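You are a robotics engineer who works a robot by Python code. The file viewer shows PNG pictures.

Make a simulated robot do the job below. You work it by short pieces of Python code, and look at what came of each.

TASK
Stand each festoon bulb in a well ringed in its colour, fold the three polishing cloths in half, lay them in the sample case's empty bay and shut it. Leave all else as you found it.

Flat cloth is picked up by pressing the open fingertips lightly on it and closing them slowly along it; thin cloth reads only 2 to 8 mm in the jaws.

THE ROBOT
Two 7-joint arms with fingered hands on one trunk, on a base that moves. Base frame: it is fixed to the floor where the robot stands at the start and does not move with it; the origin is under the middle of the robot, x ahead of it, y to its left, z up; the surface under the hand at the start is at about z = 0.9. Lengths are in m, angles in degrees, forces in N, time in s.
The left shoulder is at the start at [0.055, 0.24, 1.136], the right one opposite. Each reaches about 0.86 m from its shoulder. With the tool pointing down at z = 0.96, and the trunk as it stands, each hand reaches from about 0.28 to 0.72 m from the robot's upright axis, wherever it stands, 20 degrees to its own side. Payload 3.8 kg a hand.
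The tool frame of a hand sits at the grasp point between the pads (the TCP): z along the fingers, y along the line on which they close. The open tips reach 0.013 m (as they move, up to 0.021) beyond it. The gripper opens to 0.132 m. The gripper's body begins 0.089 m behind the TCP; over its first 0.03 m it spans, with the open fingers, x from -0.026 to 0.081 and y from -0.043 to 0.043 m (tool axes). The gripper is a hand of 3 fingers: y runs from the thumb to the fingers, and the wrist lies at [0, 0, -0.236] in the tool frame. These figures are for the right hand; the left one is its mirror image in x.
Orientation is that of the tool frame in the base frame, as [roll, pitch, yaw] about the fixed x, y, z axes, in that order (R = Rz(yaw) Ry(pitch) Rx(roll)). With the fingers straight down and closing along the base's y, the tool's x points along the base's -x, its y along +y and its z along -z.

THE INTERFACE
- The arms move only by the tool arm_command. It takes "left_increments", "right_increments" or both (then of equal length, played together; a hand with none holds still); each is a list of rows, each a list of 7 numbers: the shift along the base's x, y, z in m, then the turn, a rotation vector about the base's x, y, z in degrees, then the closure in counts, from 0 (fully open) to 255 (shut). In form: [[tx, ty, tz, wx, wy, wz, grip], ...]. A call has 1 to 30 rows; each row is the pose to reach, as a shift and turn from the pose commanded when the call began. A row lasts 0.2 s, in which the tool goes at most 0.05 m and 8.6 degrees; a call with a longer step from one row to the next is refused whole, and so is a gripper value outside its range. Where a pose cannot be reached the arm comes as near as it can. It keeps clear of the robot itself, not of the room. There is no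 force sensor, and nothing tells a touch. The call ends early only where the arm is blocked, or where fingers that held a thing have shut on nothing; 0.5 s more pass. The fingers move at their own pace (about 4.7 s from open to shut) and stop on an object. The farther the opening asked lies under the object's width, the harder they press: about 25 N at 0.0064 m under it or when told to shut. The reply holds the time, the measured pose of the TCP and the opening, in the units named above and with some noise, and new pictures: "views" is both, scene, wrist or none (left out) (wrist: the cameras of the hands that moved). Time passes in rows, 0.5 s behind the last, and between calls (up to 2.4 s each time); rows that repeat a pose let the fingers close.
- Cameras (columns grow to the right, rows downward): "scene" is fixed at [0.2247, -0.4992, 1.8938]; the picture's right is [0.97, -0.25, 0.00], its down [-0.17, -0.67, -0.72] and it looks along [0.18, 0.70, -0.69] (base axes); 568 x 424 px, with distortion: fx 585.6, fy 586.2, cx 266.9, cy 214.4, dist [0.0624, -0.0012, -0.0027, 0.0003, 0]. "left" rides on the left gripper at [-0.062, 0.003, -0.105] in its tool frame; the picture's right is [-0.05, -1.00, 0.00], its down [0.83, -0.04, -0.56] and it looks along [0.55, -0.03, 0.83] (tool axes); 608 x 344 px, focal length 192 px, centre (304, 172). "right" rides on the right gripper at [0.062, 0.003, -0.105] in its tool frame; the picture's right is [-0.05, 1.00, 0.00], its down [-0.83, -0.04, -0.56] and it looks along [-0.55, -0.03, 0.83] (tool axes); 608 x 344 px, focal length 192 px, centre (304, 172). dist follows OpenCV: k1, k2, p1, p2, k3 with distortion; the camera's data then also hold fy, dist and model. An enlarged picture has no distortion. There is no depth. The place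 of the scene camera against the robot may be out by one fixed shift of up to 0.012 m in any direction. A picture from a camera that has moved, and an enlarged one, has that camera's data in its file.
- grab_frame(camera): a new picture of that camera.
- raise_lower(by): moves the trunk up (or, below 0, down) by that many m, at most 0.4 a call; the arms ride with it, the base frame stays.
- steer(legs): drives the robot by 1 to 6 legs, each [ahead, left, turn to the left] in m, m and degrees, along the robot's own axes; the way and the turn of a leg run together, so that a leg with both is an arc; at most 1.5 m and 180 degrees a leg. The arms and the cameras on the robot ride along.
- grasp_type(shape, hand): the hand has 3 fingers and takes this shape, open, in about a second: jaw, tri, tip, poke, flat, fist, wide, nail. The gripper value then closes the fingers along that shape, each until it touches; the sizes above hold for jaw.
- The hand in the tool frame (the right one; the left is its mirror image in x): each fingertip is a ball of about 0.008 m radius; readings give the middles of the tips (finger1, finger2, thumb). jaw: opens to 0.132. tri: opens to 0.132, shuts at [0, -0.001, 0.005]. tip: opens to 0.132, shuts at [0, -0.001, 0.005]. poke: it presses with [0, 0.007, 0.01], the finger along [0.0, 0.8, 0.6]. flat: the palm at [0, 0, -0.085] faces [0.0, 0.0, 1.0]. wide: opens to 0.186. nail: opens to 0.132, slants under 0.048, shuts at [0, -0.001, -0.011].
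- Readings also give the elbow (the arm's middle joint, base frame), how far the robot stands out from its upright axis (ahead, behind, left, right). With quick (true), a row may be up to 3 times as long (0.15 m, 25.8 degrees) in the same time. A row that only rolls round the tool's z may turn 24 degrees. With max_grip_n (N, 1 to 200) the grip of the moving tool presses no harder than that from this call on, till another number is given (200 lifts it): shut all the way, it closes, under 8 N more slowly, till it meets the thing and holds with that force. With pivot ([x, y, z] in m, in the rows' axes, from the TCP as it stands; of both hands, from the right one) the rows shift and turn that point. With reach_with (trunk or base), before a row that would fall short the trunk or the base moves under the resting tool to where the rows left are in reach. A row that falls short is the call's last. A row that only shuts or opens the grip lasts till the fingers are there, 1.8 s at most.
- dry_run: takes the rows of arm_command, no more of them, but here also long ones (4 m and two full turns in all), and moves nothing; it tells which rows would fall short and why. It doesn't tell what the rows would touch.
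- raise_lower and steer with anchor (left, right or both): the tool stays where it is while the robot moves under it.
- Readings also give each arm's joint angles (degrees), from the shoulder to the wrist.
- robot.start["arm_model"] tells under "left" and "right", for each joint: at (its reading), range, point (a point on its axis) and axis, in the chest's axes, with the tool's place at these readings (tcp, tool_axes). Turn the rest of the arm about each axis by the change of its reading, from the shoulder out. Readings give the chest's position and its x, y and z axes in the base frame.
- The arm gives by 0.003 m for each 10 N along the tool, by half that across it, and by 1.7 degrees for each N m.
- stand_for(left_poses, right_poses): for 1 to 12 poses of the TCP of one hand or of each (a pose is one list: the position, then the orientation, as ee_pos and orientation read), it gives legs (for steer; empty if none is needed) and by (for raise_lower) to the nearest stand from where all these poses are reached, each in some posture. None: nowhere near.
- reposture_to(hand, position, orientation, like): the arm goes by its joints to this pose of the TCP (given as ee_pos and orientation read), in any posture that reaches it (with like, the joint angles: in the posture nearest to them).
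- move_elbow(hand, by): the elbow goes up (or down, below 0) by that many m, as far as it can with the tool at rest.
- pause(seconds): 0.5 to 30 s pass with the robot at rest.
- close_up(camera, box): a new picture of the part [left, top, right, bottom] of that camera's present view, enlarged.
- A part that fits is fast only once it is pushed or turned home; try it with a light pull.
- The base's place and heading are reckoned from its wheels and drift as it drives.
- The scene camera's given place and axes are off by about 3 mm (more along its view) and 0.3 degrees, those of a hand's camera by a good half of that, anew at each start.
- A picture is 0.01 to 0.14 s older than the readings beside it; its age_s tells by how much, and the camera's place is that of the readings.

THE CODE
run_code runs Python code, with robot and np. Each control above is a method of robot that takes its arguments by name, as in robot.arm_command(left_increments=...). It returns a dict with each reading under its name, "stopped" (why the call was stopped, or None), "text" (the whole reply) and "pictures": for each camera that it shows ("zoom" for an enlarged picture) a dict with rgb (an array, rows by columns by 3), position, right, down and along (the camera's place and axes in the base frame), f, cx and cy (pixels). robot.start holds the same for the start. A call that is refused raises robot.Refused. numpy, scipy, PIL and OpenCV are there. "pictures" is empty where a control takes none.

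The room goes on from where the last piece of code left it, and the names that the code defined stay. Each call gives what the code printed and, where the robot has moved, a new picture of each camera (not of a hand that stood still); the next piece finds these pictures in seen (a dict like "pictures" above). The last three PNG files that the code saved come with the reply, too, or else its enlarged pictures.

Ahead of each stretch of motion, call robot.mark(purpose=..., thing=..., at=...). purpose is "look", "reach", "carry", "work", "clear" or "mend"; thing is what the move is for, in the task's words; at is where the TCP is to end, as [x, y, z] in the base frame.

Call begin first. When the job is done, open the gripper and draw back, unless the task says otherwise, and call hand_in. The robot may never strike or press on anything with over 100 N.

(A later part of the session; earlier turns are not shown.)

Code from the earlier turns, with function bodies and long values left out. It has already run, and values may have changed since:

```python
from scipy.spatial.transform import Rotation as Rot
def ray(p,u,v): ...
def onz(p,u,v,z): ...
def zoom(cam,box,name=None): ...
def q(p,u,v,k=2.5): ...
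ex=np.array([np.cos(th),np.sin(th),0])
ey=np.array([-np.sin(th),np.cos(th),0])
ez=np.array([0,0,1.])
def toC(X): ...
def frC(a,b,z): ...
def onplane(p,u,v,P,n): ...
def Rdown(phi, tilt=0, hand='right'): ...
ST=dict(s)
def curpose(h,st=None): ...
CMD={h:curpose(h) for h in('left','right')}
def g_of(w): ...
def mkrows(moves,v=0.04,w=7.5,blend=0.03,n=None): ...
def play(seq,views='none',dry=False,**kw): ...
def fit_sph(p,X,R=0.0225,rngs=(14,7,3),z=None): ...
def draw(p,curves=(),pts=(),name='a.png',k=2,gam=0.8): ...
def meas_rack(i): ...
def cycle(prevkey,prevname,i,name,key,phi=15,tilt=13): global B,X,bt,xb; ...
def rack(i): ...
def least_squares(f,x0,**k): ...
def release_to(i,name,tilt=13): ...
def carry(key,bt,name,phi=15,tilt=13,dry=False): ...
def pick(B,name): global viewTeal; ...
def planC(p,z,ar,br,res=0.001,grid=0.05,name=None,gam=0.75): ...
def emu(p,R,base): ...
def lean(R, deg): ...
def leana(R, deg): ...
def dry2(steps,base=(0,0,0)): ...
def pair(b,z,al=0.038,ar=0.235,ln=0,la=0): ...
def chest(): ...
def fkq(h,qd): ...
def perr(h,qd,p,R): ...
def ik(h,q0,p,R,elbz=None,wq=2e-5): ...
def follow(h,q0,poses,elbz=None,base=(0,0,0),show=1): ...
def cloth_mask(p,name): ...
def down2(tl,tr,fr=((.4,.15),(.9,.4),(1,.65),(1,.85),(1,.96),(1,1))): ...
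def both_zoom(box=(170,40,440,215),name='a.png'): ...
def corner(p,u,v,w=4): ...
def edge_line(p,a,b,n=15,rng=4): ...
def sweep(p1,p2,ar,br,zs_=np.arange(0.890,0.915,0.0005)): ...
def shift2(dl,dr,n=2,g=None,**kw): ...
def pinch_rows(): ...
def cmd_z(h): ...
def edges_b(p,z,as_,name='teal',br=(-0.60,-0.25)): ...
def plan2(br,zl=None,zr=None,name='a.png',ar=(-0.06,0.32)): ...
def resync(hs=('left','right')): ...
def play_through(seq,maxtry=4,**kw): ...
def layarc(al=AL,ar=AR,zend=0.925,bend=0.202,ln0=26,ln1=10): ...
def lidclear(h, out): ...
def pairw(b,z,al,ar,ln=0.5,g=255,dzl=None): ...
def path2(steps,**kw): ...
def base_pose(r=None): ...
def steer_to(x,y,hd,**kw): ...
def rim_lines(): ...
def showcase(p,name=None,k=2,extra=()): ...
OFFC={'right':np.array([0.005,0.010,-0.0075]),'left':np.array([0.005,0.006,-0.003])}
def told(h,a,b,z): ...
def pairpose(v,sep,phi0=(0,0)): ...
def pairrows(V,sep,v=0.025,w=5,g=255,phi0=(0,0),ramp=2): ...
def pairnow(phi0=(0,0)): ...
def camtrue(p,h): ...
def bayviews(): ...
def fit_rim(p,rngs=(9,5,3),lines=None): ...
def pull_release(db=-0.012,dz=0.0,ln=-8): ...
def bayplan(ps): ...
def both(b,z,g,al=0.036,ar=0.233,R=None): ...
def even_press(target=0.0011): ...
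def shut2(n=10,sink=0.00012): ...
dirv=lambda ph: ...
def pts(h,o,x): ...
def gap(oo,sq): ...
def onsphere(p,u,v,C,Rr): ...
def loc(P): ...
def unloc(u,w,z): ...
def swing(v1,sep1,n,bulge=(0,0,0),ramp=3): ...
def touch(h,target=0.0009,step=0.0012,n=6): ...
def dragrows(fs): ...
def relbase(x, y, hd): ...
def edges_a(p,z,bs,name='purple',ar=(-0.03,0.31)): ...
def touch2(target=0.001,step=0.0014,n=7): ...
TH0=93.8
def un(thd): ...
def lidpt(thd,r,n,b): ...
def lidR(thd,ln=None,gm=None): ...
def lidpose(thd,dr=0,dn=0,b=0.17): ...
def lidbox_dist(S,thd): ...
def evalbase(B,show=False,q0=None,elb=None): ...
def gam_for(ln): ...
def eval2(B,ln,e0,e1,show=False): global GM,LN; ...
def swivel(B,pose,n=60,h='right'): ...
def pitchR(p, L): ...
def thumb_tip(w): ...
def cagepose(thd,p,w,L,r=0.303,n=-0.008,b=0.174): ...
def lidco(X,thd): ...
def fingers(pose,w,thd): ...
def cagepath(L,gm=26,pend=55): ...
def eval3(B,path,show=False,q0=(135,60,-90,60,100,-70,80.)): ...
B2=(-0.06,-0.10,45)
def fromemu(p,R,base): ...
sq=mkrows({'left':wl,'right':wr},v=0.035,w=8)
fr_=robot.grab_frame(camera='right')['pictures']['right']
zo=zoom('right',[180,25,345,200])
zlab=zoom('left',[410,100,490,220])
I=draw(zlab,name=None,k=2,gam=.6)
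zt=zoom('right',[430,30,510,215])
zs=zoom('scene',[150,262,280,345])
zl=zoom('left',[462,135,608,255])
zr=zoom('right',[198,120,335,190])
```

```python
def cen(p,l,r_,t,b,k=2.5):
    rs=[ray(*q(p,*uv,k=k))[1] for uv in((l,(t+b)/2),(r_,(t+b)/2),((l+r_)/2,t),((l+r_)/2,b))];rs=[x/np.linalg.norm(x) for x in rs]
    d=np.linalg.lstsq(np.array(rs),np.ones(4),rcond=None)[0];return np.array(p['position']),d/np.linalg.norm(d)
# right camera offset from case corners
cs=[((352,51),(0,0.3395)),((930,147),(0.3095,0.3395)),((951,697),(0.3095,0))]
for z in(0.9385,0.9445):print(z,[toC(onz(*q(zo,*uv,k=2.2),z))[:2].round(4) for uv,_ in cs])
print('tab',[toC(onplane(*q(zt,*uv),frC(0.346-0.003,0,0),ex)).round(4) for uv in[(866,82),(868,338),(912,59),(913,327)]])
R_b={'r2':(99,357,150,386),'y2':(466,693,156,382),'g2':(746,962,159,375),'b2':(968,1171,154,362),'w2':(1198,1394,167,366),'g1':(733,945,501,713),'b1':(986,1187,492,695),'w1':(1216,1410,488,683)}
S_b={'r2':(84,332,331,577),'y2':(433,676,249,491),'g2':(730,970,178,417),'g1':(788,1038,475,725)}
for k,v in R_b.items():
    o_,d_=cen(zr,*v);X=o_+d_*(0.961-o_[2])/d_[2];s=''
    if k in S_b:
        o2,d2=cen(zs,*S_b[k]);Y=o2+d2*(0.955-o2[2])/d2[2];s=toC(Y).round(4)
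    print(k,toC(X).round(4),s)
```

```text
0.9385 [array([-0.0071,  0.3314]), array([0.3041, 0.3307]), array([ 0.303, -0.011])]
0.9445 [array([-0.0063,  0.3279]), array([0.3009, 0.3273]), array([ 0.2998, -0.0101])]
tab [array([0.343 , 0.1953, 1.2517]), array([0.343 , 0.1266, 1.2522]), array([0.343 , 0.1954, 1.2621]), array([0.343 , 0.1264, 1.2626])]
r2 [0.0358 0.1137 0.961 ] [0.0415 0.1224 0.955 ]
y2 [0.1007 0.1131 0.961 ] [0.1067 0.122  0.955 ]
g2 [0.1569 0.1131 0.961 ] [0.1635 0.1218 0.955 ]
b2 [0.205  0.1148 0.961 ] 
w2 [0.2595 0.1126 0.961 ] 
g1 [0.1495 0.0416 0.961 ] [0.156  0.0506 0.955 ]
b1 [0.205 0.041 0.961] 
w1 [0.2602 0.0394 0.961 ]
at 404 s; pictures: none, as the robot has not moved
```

```python
OFFC['right']=(0.0065,0.009,-0.006);OFFC['left']=(0.005,0.004,-0.001)
oL=ex*OFFC['left'][0]+ey*OFFC['left'][1]+ez*OFFC['left'][2];oR=ex*OFFC['right'][0]+ey*OFFC['right'][1]+ez*OFFC['right'][2]
g56=g_of(0.056);g40=g_of(0.04)
hv=cagepose(TH0,21.5,0.04,30,r=0.333,n=-0.017)
wr=[(hv[0]-ex*0.06+ez*0.012,hv[1],g40),(hv[0],hv[1],g40)]
RLb=Rdown(0,-5,'left')
wl=[(told('left',-0.06,0.19,1.09),Rdown(25,-14,'left'),g56),(told('left',0.09,0.125,1.04),RLb,g56),(told('left',0.1055,0.122,1.008),RLb,g56)]
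sq=mkrows({'left':wl,'right':wr},v=0.035,w=8);print(len(sq['left']))
oo={h:follow(h,ST[h+'_joint angles'],sq[h],show=4) for h in sq};print(lidclear('right',oo['right']),gap(oo,sq))
d=play(sq,dry=True)
if 'every row is in reach' in d['text'] and min(gap(oo,sq))>0.11:
    robot.mark(purpose='mend',thing='yellow festoon bulb',at=told('left',0.0982,0.1235,0.958).tolist())
    r=play_through(sq,maxtry=1)
    zl=zoom('left',[170,0,440,200]);draw(zl,name='a.png',k=2,gam=.6)
    zt=zoom('right',[190,60,420,230]);draw(zt,name='b.png',k=2,gam=.6)
```

```text
14
l 0 [-0.06  0.41  1.13] [131. 113. -77. 135. -78.  98. -16.] elb [-0.38  0.34  1.26] err 0.0
l 4 [0.05 0.35 1.1 ] [128.  93. -79. 130. -73.  88. -26.] elb [-0.29  0.38  1.29] err 0.0
l 8 [0.17 0.3  1.07] [125.  68. -80. 115. -73.  84. -42.] elb [-0.15  0.4   1.29] err 0.0
l 12 [0.27 0.26 1.02] [121.  46. -82.  92. -75.  83. -59.] elb [-0.03  0.37  1.26] err 0.0
l 13 [0.28 0.26 1.01] [120.  45. -83.  92. -75.  83. -59.] elb [-0.02  0.37  1.25] err 0.0
r 0 [0.28 0.21 1.3 ] [153.  57. -81.  98. 105. -86. 113.] elb [ 0.35 -0.16  1.4 ] err 0.0
r 4 [0.35 0.25 1.3 ] [147.  54. -83.  83. 102. -83. 100.] elb [ 0.36 -0.14  1.38] err 0.0
r 8 [0.42 0.3  1.3 ] [143.  46. -84.  61. 101. -82.  84.] elb [ 0.36 -0.09  1.36] err 0.0
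r 12 [0.5  0.32 1.29] [139.  39. -84.  37. 102. -82.  66.] elb [ 0.35 -0.05  1.34] err 0.0
r 13 [0.51 0.32 1.29] [139.  38. -84.  34. 102. -82.  64.] elb [ 0.34 -0.05  1.34] err 0.0
0.214 [0.356, 0.348, 0.34, 0.331, 0.313, 0.292, 0.274, 0.259, 0.247, 0.24, 0.235, 0.234, 0.248, 0.255]
14 rows: every row is in reach
left fingertips at the last pose, as now bent (base frame): [[0.287, 0.292, 1.003], [0.263, 0.291, 1.002], [0.279, 0.23, 1.003]]
right fingertips at the last pose, as now bent (base frame): [[0.535, 0.336, 1.305], [0.54, 0.315, 1.293], [0.48, 0.321, 1.277]]
left t 407.6 [0.2762 0.2613 1.0079] err mm [-0.3  2.5 -1.1] deg 0.2 w 0.0543 q [120.6, 44.8, -83.5, 91.6, -74.8, 82.5, -59.5] elb [-0.0219, 0.37, 1.2522]
right t 407.6 [0.508  0.3208 1.2919] err mm [ 0.2  2.9 -0.9] deg 0.4 w 0.04 q [138.4, 38.6, -82.2, 35.1, 100.6, -81.8, 64.1] elb [0.3471, -0.0461, 1.3371]
at 408 s; pictures: scene, right, left, a.png, b.png
```

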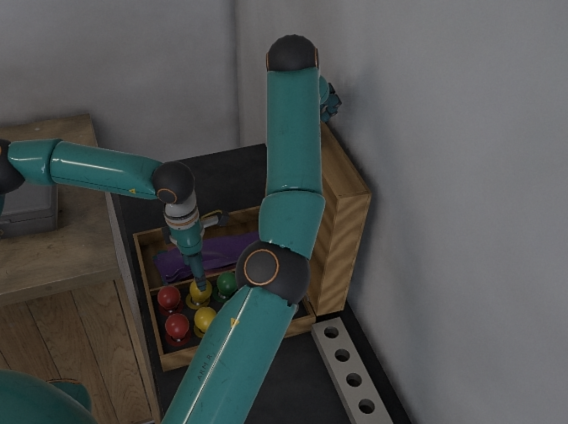

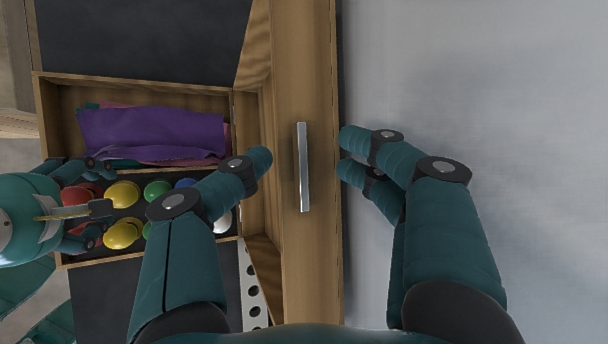

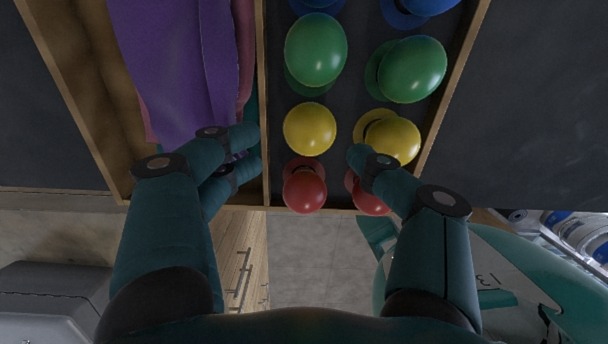

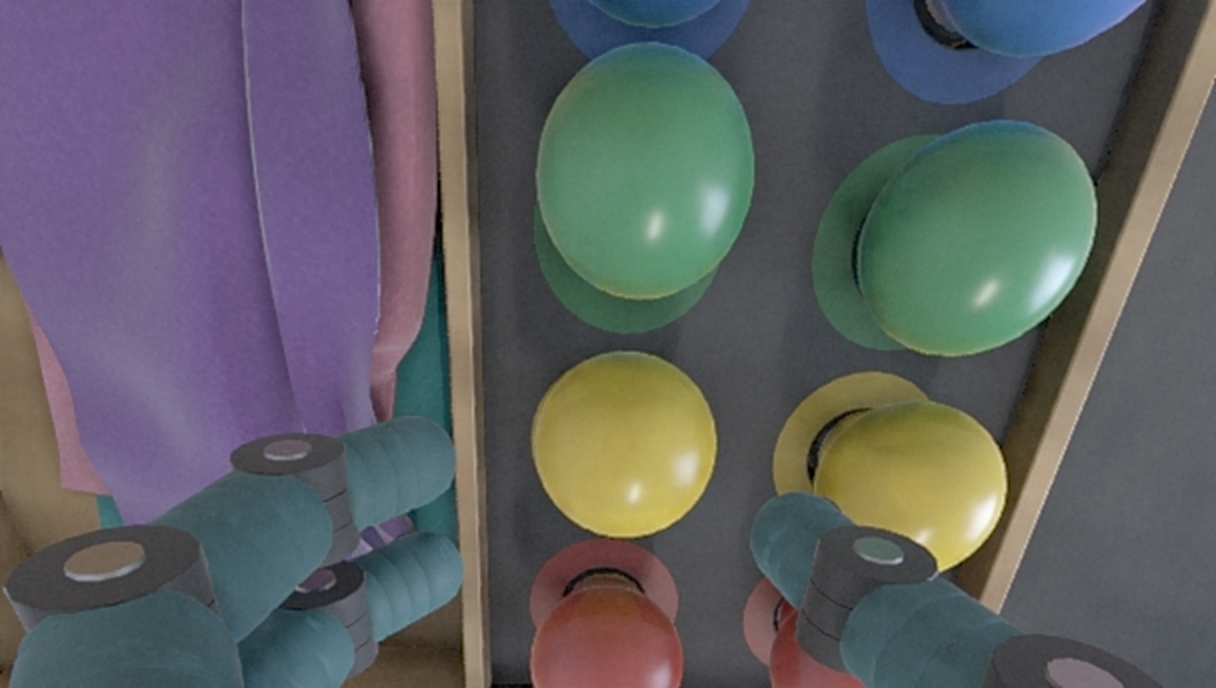

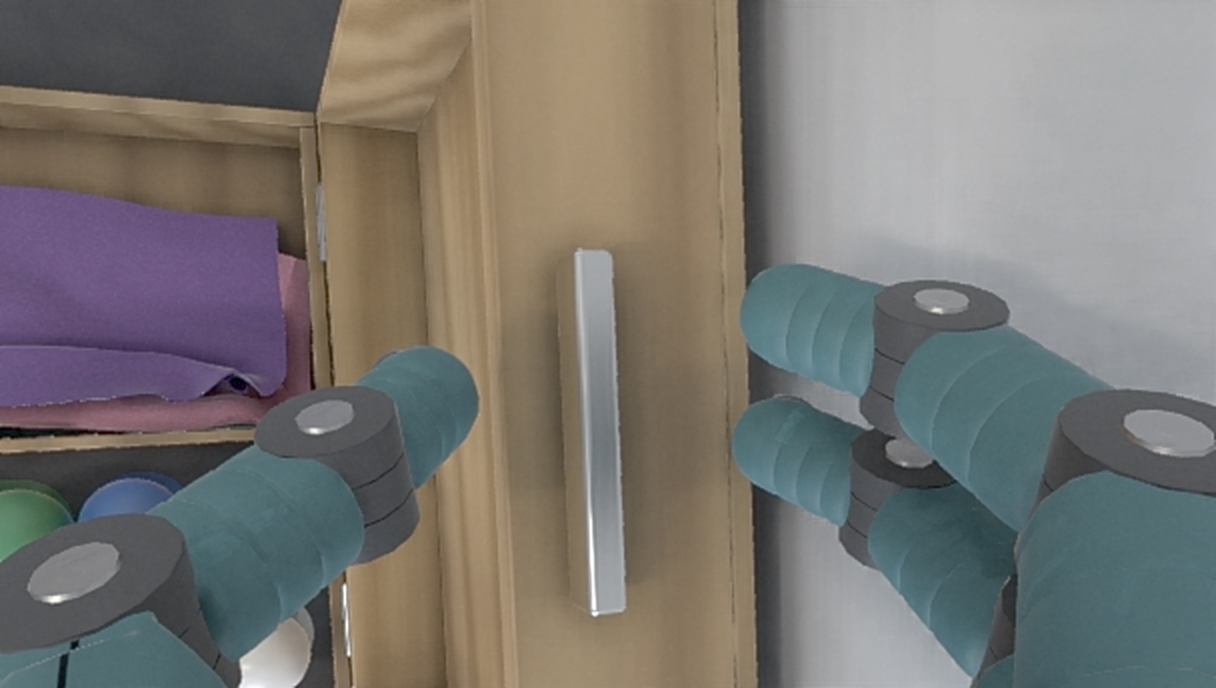

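```python
zl=zoom('left',[170,0,440,200]); draw(zl,name='a.png',k=2)
zs=zoom('scene',[150,100,420,300]); draw(zs,name='b.png',k=2)
sc=robot.grab_frame(camera='scene')['pictures']['scene']; draw(sc,name='c.png',k=2)
for h in ('left','right'):
    p,R=curpose(h); print(h,toC(p+(oL if h=='left' else oR)).round(4),(p-CMD[h][0]).round(4),ST[h+'_gripper_width'])
print(zl['rgb'].shape)
```

```text
left [0.1054 0.1245 1.0069] [-0.0003  0.0025 -0.0011] 0.0543
right [0.3419 0.1749 1.2859] [ 0.0002  0.0029 -0.0009] 0.04
(344, 608, 3)
at 408 s; pictures: a.png, b.png, c.png
```

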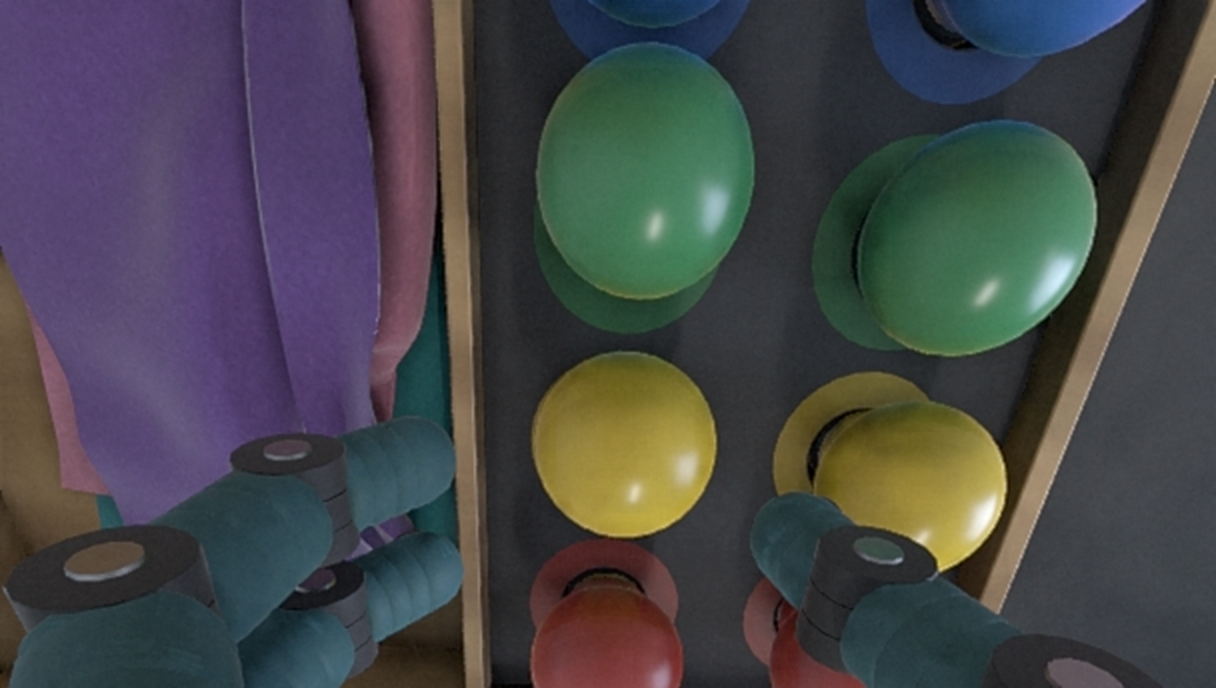

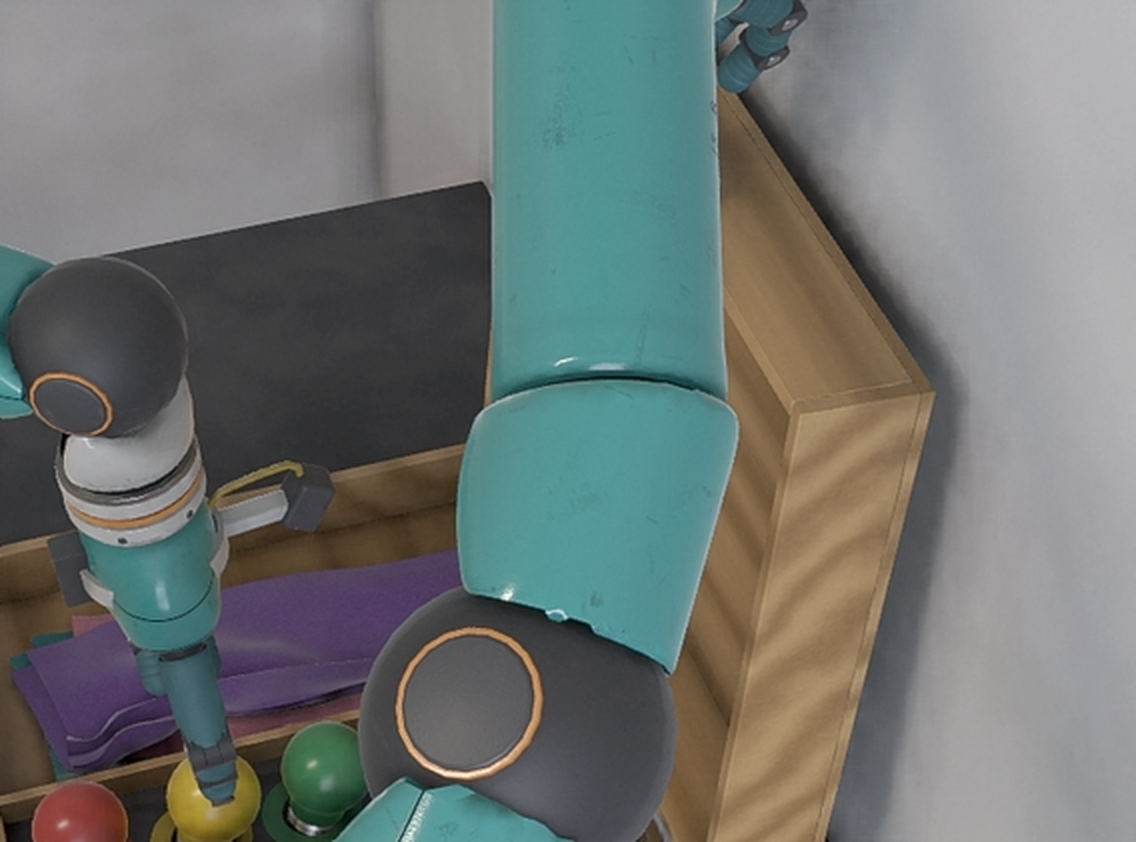

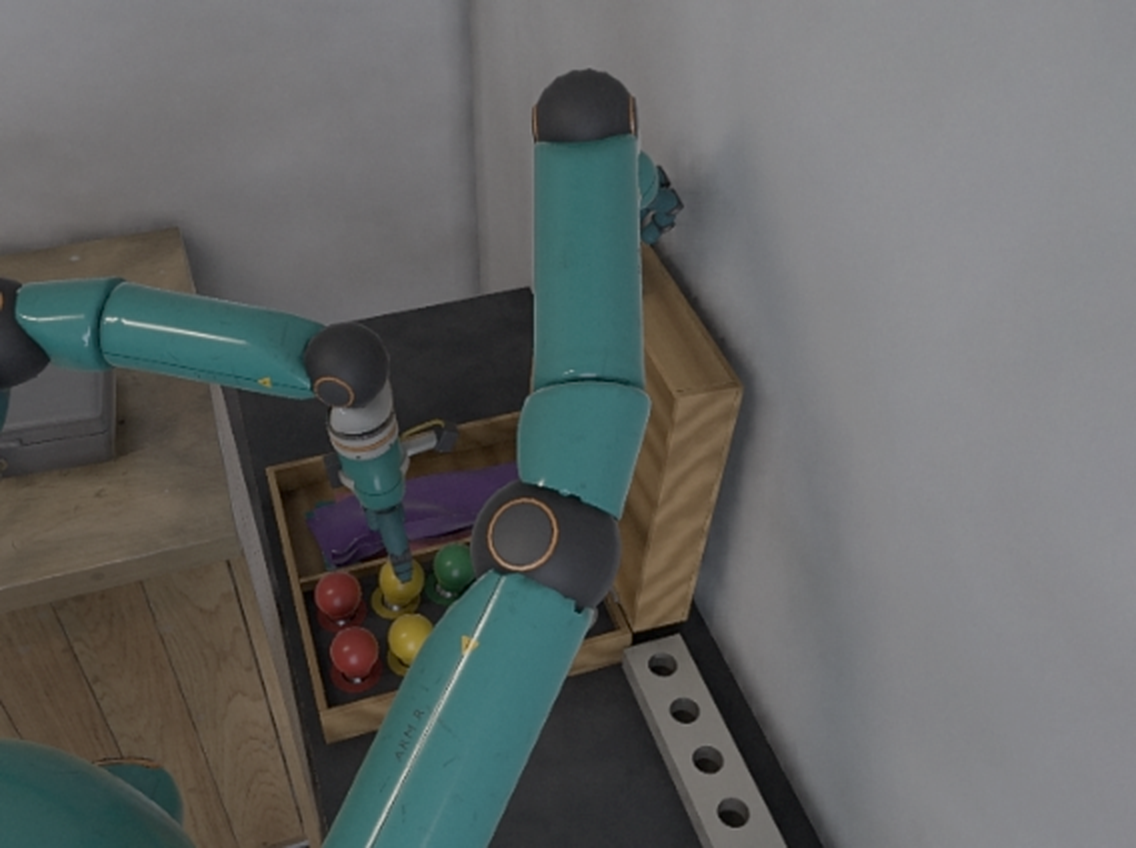

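```python
res={}
for n,bx in (('y',(532,717,351,537)),('g',(537,754,42,298))):
    o,d=cen(zl,*bx,k=2)
    # told frame
    zt_=0.955-OFFC['left'][2]
    X=o+d*(zt_-o[2])/d[2]
    X1,E,nn=fit_sph(zl,X)
    X2,E2,nn2=fit_sph(zl,X,z=zt_)
    print(n,toC(X+oL).round(4),toC(X1+oL).round(4),nn,toC(X2+oL).round(4),nn2)
    res[n]=(X,X1,X2)
for n,bx in (('y1',(815,1006,402,575)),('g1',(860,1097,121,355))):
    o,d=cen(zl,*bx,k=2)
    X=o+d*(0.956-o[2])/d[2]
    X1,E,nn=fit_sph(zl,X)
    print(n,toC(X+oL).round(4),toC(X1+oL).round(4),nn)
# ring edges
zf=0.9135
for k_ in globals().copy():
    if 'foam' in k_.lower() or 'ZF' in k_: print(k_,globals()[k_])
for uv in ((625,331),(604,542),(865,372),(774,462),(813,262),(948,102)):
    print(uv,[toC(onz(*q(zl,*uv,k=2),z)+oL).round(4) for z in(0.915,0.92,0.925)])
print([k for k in ST.keys()])
print(ST['left_finger_tips'] if 'left_finger_tips' in ST else '')
```

```text
y [0.1108 0.1205 0.955 ] [0.111  0.1205 0.9553] (80, 90) [0.1109 0.1205 0.955 ] (80, 90)
g [0.1673 0.1199 0.955 ] [0.1672 0.12   0.9542] (90, 90) [0.1672 0.12   0.955 ] (89, 90)
y1 [0.1029 0.0471 0.955 ] [0.1031 0.0478 0.9557] (43, 60)
g1 [0.1587 0.0483 0.955 ] [0.1588 0.0486 0.9548] (80, 90)
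(625, 331) [array([0.1325, 0.1204, 0.914 ]), array([0.1332, 0.1206, 0.919 ]), array([0.1338, 0.1208, 0.924 ])]
(604, 542) [array([0.0657, 0.123 , 0.914 ]), array([0.068 , 0.1232, 0.919 ]), array([0.0703, 0.1233, 0.924 ])]
(865, 372) [array([0.1247, 0.0485, 0.914 ]), array([0.1256, 0.0504, 0.919 ]), array([0.1264, 0.0524, 0.924 ])]
(774, 462) [array([0.0961, 0.0707, 0.914 ]), array([0.0976, 0.0721, 0.919 ]), array([0.0992, 0.0735, 0.924 ])]
(813, 262) [array([0.1529, 0.0699, 0.914 ]), array([0.153 , 0.0713, 0.919 ]), array([0.1532, 0.0728, 0.924 ])]
(948, 102) [array([0.19  , 0.0435, 0.914 ]), array([0.1892, 0.0456, 0.919 ]), array([0.1885, 0.0477, 0.924 ])]
['stopped', 'text', 'time', 'left_ee_pos', 'left_orientation', 'left_gripper_width', 'left_shape', 'left_fingertips', 'left_joint angles', 'left_elbow', 'right_ee_pos', 'right_orientation', 'right_gripper_width', 'right_shape', 'right_fingertips', 'right_joint angles', 'right_elbow', 'trunk travel left (down, up)', 'robot x, y, heading', 'stands out', 'chest position', 'chest axes', 'arm_model', "left joints allow a turn about the tool's z of", "right joints allow a turn about the tool's z of", 'stopped in row 2 (right hand)', 'stopped in row 3 (left hand)', 'stopped in row 14 (left hand)']
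at 408 s; pictures: none, as the robot has not moved
```

```python
robot.mark(purpose='mend',thing='leaning yellow festoon bulb',at=list(map(float,told('left',0.1025,0.1205,0.958))))
pY=told('left',0.1105,0.1195,0.959)
Rs=Rdown(0,-3,'left')
s=mkrows({'left':[(told('left',0.1105,0.1195,0.99),Rs,g56),(pY,Rs,g56)]},v=0.02,blend=0.01)
print(len(s['left']))
r=play_through(s)
p,R=curpose('left');print(toC(p+oL).round(4),(p-CMD['left'][0]).round(4))
zl=zoom('left',[170,60,440,260]); draw(zl,name='a.png',k=2)
```

```text
4
left t 408.7 [0.2816 0.2593 0.9586] err mm [ 0.   2.7 -1.4] deg 0.2 w 0.0543 q [116.7, 41.5, -85.6, 90.1, -77.8, 80.1, -59.2] elb [-0.007, 0.3681, 1.2259]
[0.1107 0.1222 0.9576] [ 0.      0.0027 -0.0014]
at 409 s; pictures: scene, left, a.png
```

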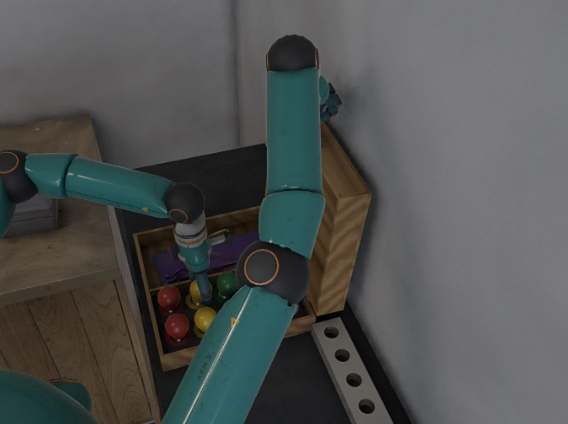

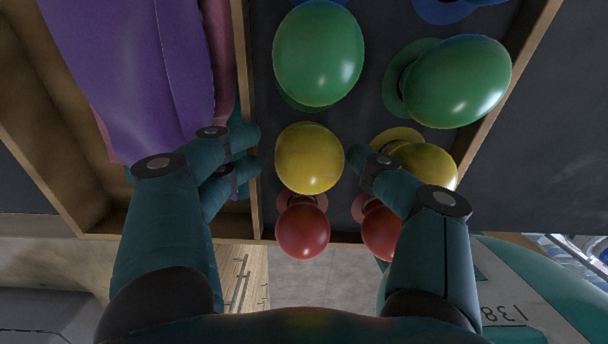

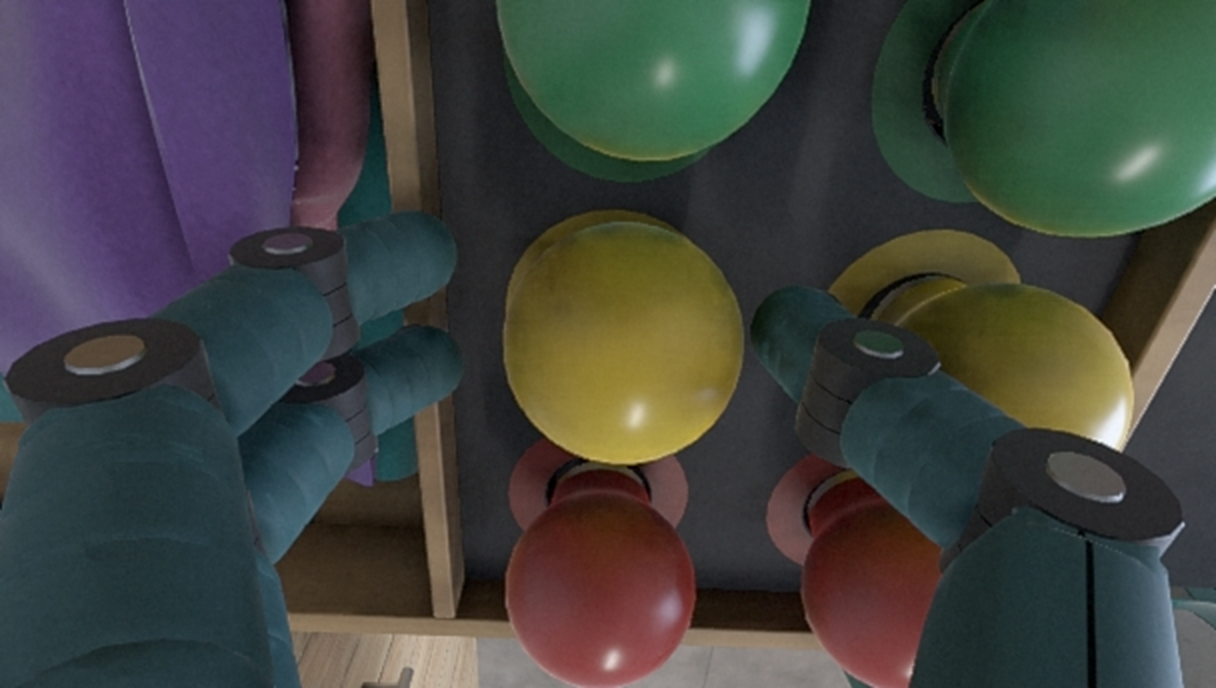

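```python
o,d=cen(zl,504,743,222,463,k=2)
X=o+d*(0.956-o[2])/d[2]
X1,E,nn=fit_sph(zl,X)
p,R=curpose('left')
print(toC(X+oL).round(4),toC(X1+oL).round(4),nn,'tool',(R.T@(X1-p)).round(4))
print([ (R.T@(np.array(t)-p)).round(4) for t in (ST['left_fingertips'].values() if isinstance(ST['left_fingertips'],dict) else ST['left_fingertips'])])
for uv,rr in (((412,257),0),((418,368),0),((797,333),0)):
    o_,d_=ray(*q(zl,*uv,k=2)); dt=R.T@d_; ot=R.T@(o_-p); print((ot+dt*(0.0045-ot[2])/dt[2]).round(4))
```

```text
[0.1109 0.1195 0.955 ] [0.1105 0.1195 0.9542] (84, 86) tool [ 0.0003 -0.0027  0.0033]
[array([ 0.3527, -0.2072,  0.9365]), array([ 0.3283, -0.2079,  0.939 ]), array([ 0.3443, -0.2788,  0.939 ])]
[-0.0147  0.0354  0.0045]
[0.0085 0.0368 0.0045]
[-0.0031 -0.0356  0.0045]
at 409 s; pictures: none, as the robot has not moved
```

```python
def swing(p0,R0,deg,piv):
    Q=Rot.from_rotvec(-np.radians(deg)*ey).as_matrix()
    return piv+Q@(p0-piv),Q@R0
p0=CMD['left'][0]-0.003*ey;R0=CMD['left'][1]
piv=p0-0.047*ez-0.0088*ex
p1,R1=swing(p0,R0,10.5,piv)
print(toC(p1+oL).round(4),R1[:,2].round(3))
r=play_through({'left':[(p0,R0,g_of(0.048)),(p0,R0,255)]},max_grip_n=8)
zl=zoom('left',[170,60,440,260]); draw(zl,name='a.png',k=2)
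```

```text
[0.1018 0.1165 0.9598] [ 0.233  0.014 -0.972]
left t 410.3 [0.2816 0.2565 0.9588] err mm [-0.2  2.9 -1.2] deg 0.2 w 0.0372 q [116.8, 41.3, -85.6, 90.3, -77.8, 80.0, -58.7] elb [-0.006, 0.3679, 1.2259]
at 410 s; pictures: scene, left, a.png
```

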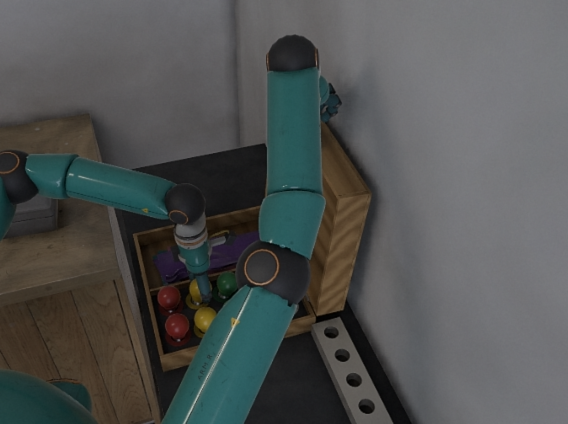

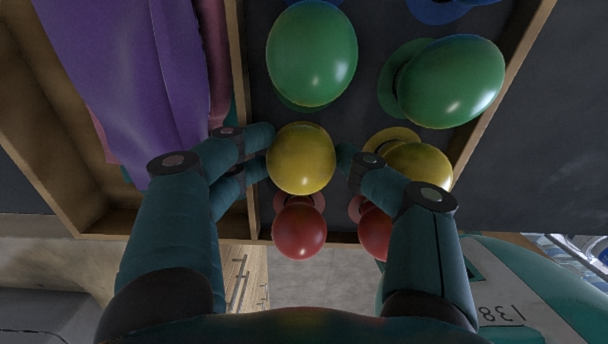

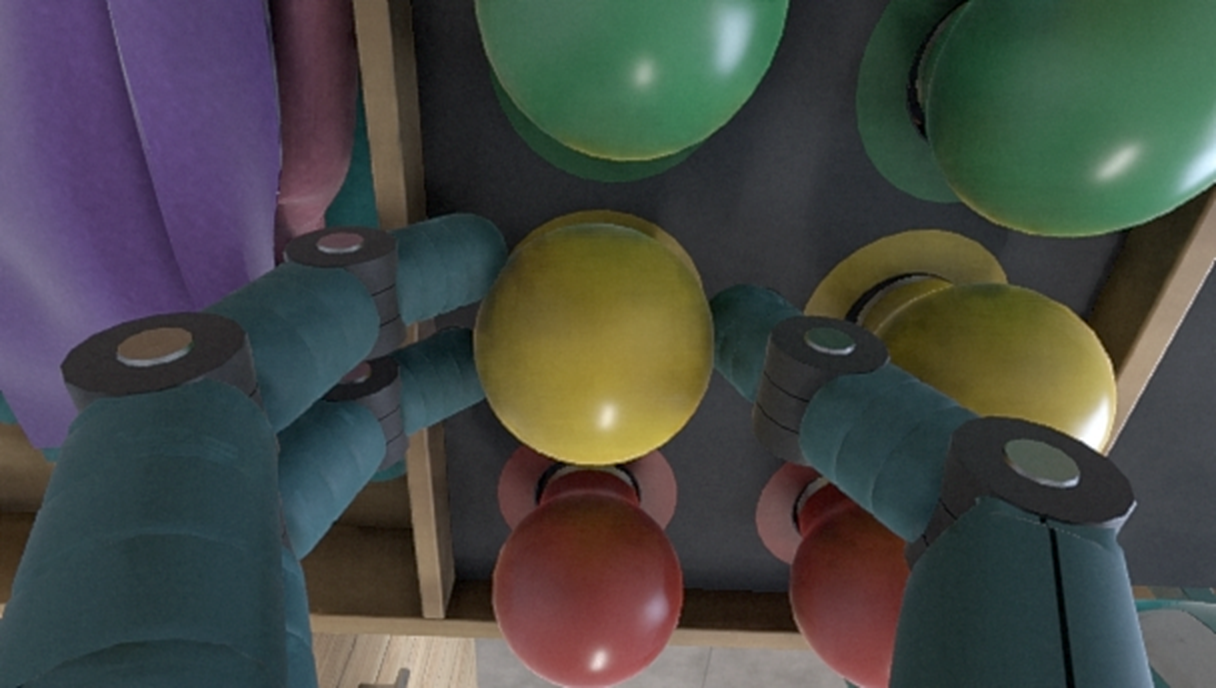

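```python
rows=[]
for f in (0.3,0.7,1.0):
    pp,RR=swing(p0,R0,10.5*f,piv); pp=pp+np.array([0,0.0008*f,-0.0012*f])
    rows.append((pp,RR,255))
r=play_through({'left':rows})
zl=zoom('left',[170,60,440,260]); draw(zl,name='a.png',k=2)
zs=zoom('scene',[140,250,260,350]); draw(zs,name='b.png',k=2)
```

```text
left t 411.3 [0.2732 0.2564 0.9592] err mm [ 0.1  2.5 -0.4] deg 0.2 w 0.0365 q [115.2, 49.0, -84.9, 103.6, -86.2, 70.7, -51.6] elb [-0.0442, 0.39, 1.2279]
at 411 s; pictures: scene, left, a.png, b.png
```

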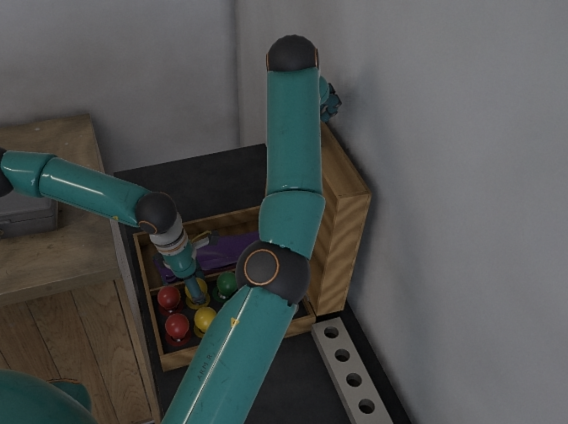

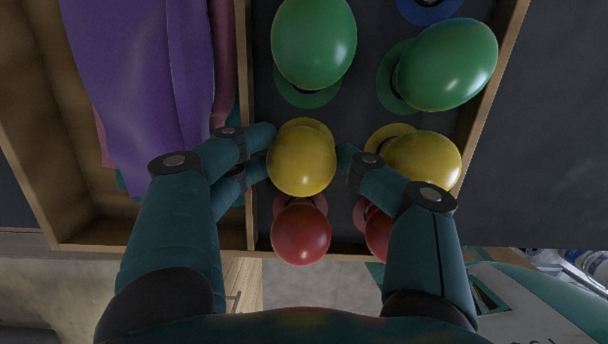

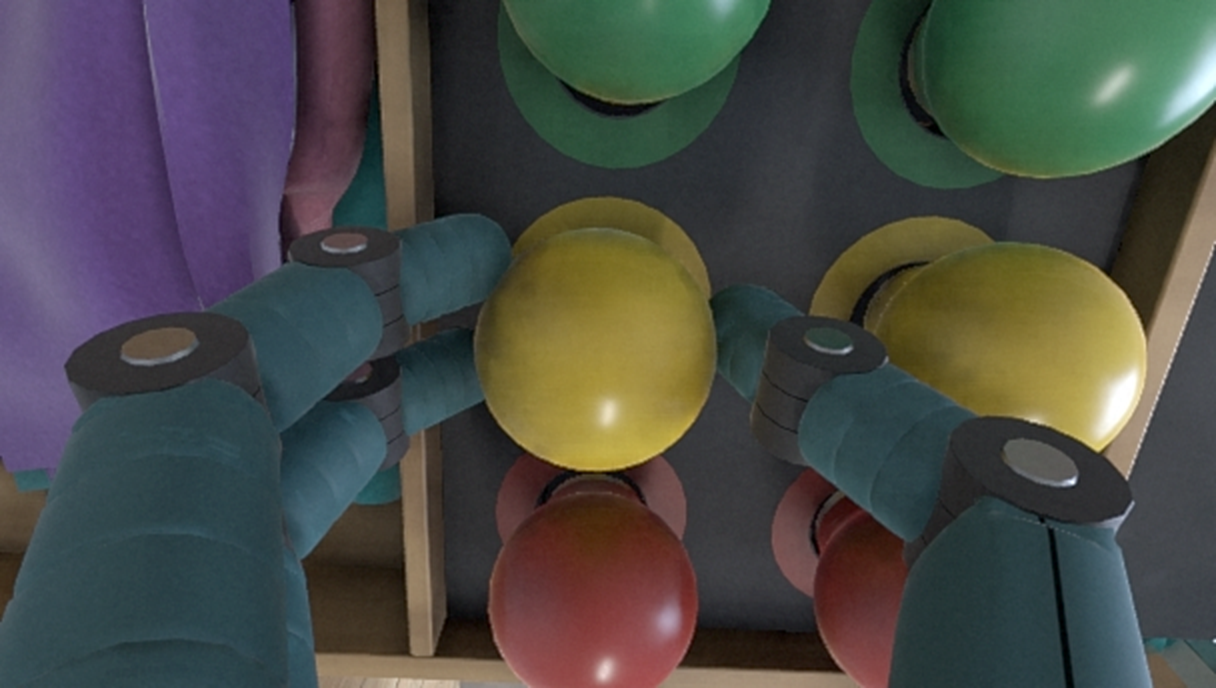

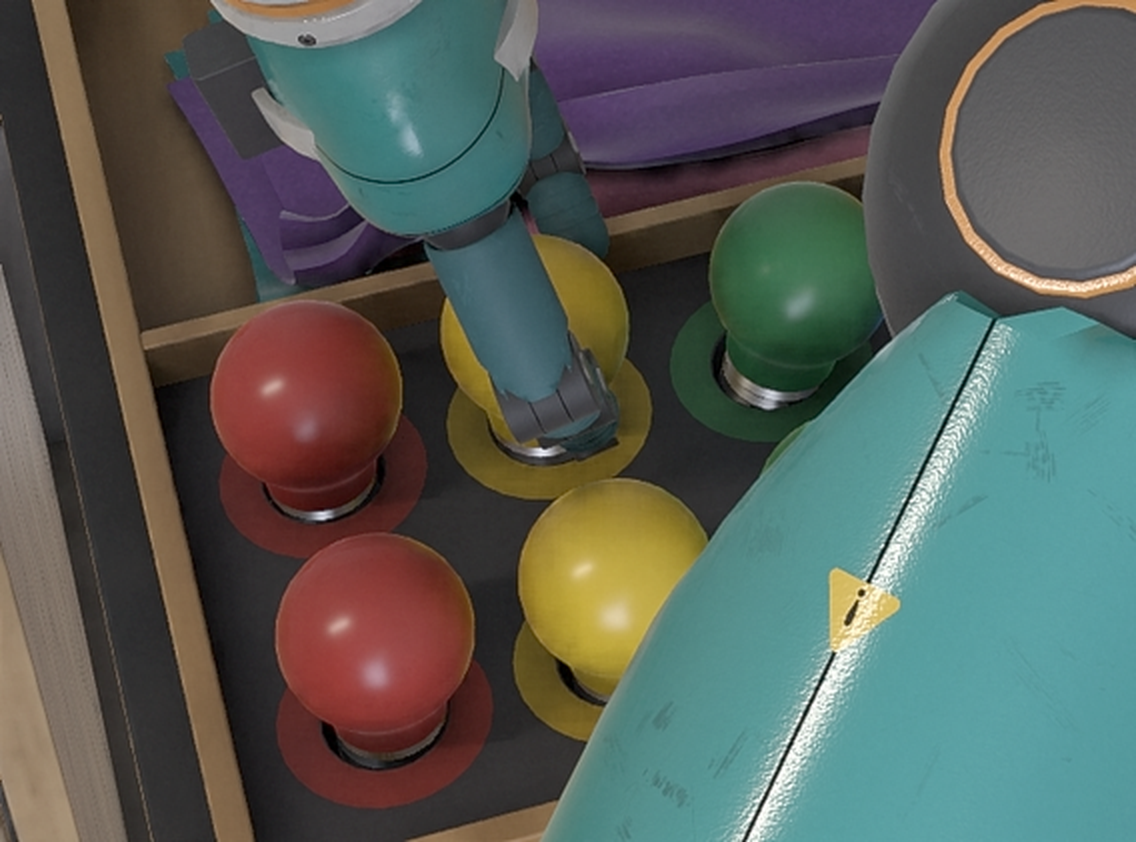

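```python
pc,Rc=CMD['left']
r=play_through({'left':[(pc,Rc,g56)]})
pG=told('left',0.1667,0.1162,0.959)
robot.mark(purpose='mend',thing='leaning green festoon bulb',at=list(map(float,pG)))
s=mkrows({'left':[(pc+0.03*ez,Rc,g56),(pG+0.03*ez,Rs,g56),(pG,Rs,g56)]},v=0.022,blend=0.02)
print(len(s['left']))
r=play_through(s)
zl=zoom('left',[170,60,440,260]); draw(zl,name='a.png',k=2)
zs=zoom('scene',[140,250,260,350]); draw(zs,name='b.png',k=2)
```

```text
left t 412.4 [0.2733 0.2566 0.9582] err mm [ 0.2  2.7 -1.4] deg 0.3 w 0.0548 q [115.1, 49.0, -85.0, 103.5, -86.2, 70.8, -51.7] elb [-0.044, 0.3899, 1.2271]
7
left t 414.3 [0.3382 0.2592 0.9587] err mm [ 0.3  2.5 -1.3] deg 0.3 w 0.0552 q [117.0, 31.5, -85.9, 72.8, -76.6, 81.3, -66.5] elb [0.037, 0.334, 1.2181]
at 414 s; pictures: scene, left, a.png, b.png
```

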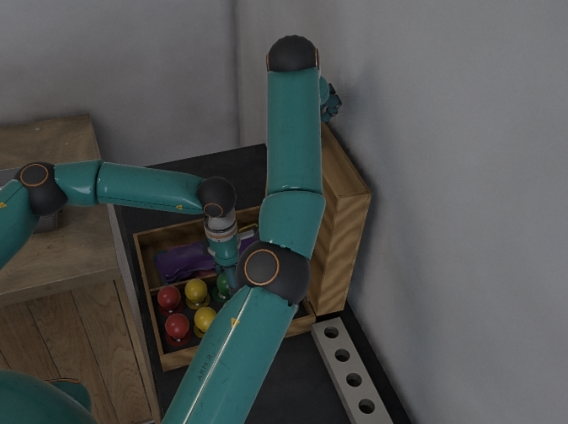

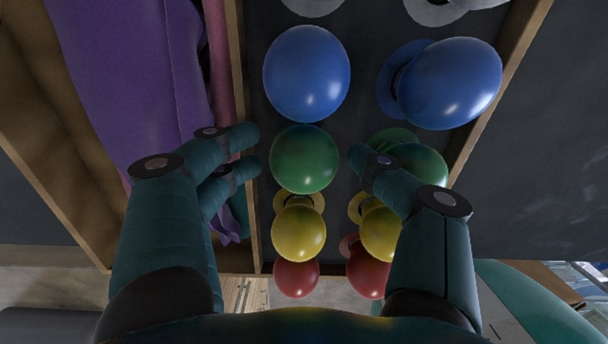

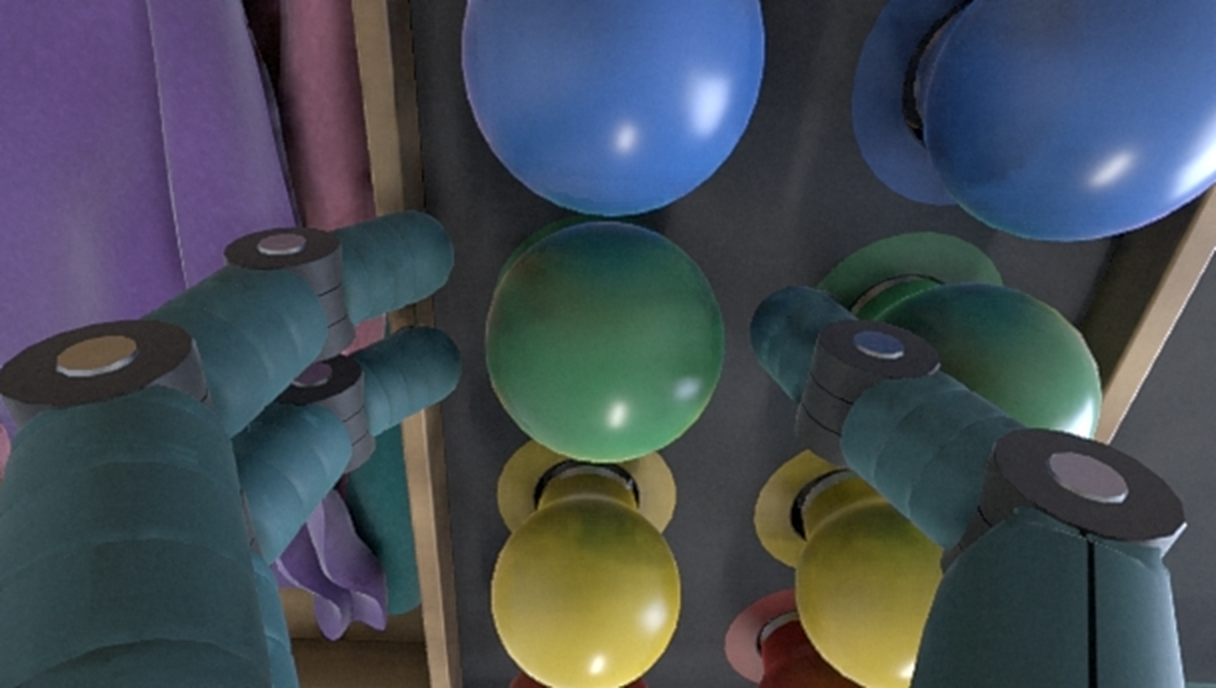

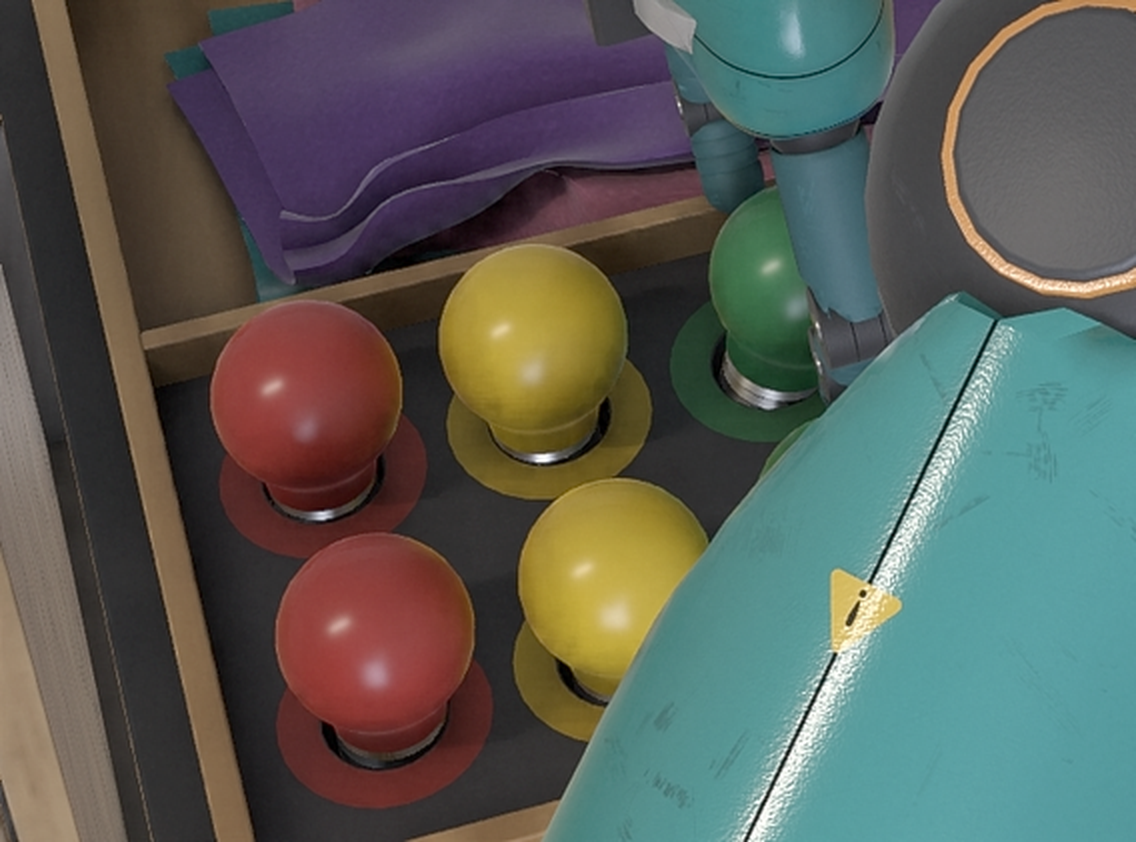

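```python
p0,R0=CMD['left'];p0=p0-0.0005*ey
piv=p0-0.047*ez-0.0088*ex
rows=[(p0,R0,255)]
r=play_through({'left':rows},max_grip_n=8)
if 0.033<ST['left_gripper_width']<0.042:
    rows=[]
    for f in (0.3,0.7,1.0):
        pp,RR=swing(p0,R0,10.3*f,piv); pp=pp+np.array([0,0.0012*f,-0.0015*f])
        rows.append((pp,RR,255))
    r=play_through({'left':rows})
zl=zoom('left',[170,60,440,260]); draw(zl,name='a.png',k=2)
zs=zoom('scene',[140,250,260,350]); draw(zs,name='b.png',k=2)
```

```text
left t 415.8 [0.3377 0.2589 0.9586] err mm [-0.2  2.7 -1.4] deg 0.2 w 0.0365 q [117.0, 31.5, -85.9, 73.0, -76.7, 81.3, -66.3] elb [0.0371, 0.3351, 1.2179]
left t 416.9 [0.3288 0.2602 0.9578] err mm [-0.6  3.3 -1.5] deg 0.2 w 0.037 q [115.6, 40.2, -85.7, 88.7, -84.1, 70.9, -58.1] elb [-0.0021, 0.3662, 1.222]
at 417 s; pictures: scene, left, a.png, b.png
```

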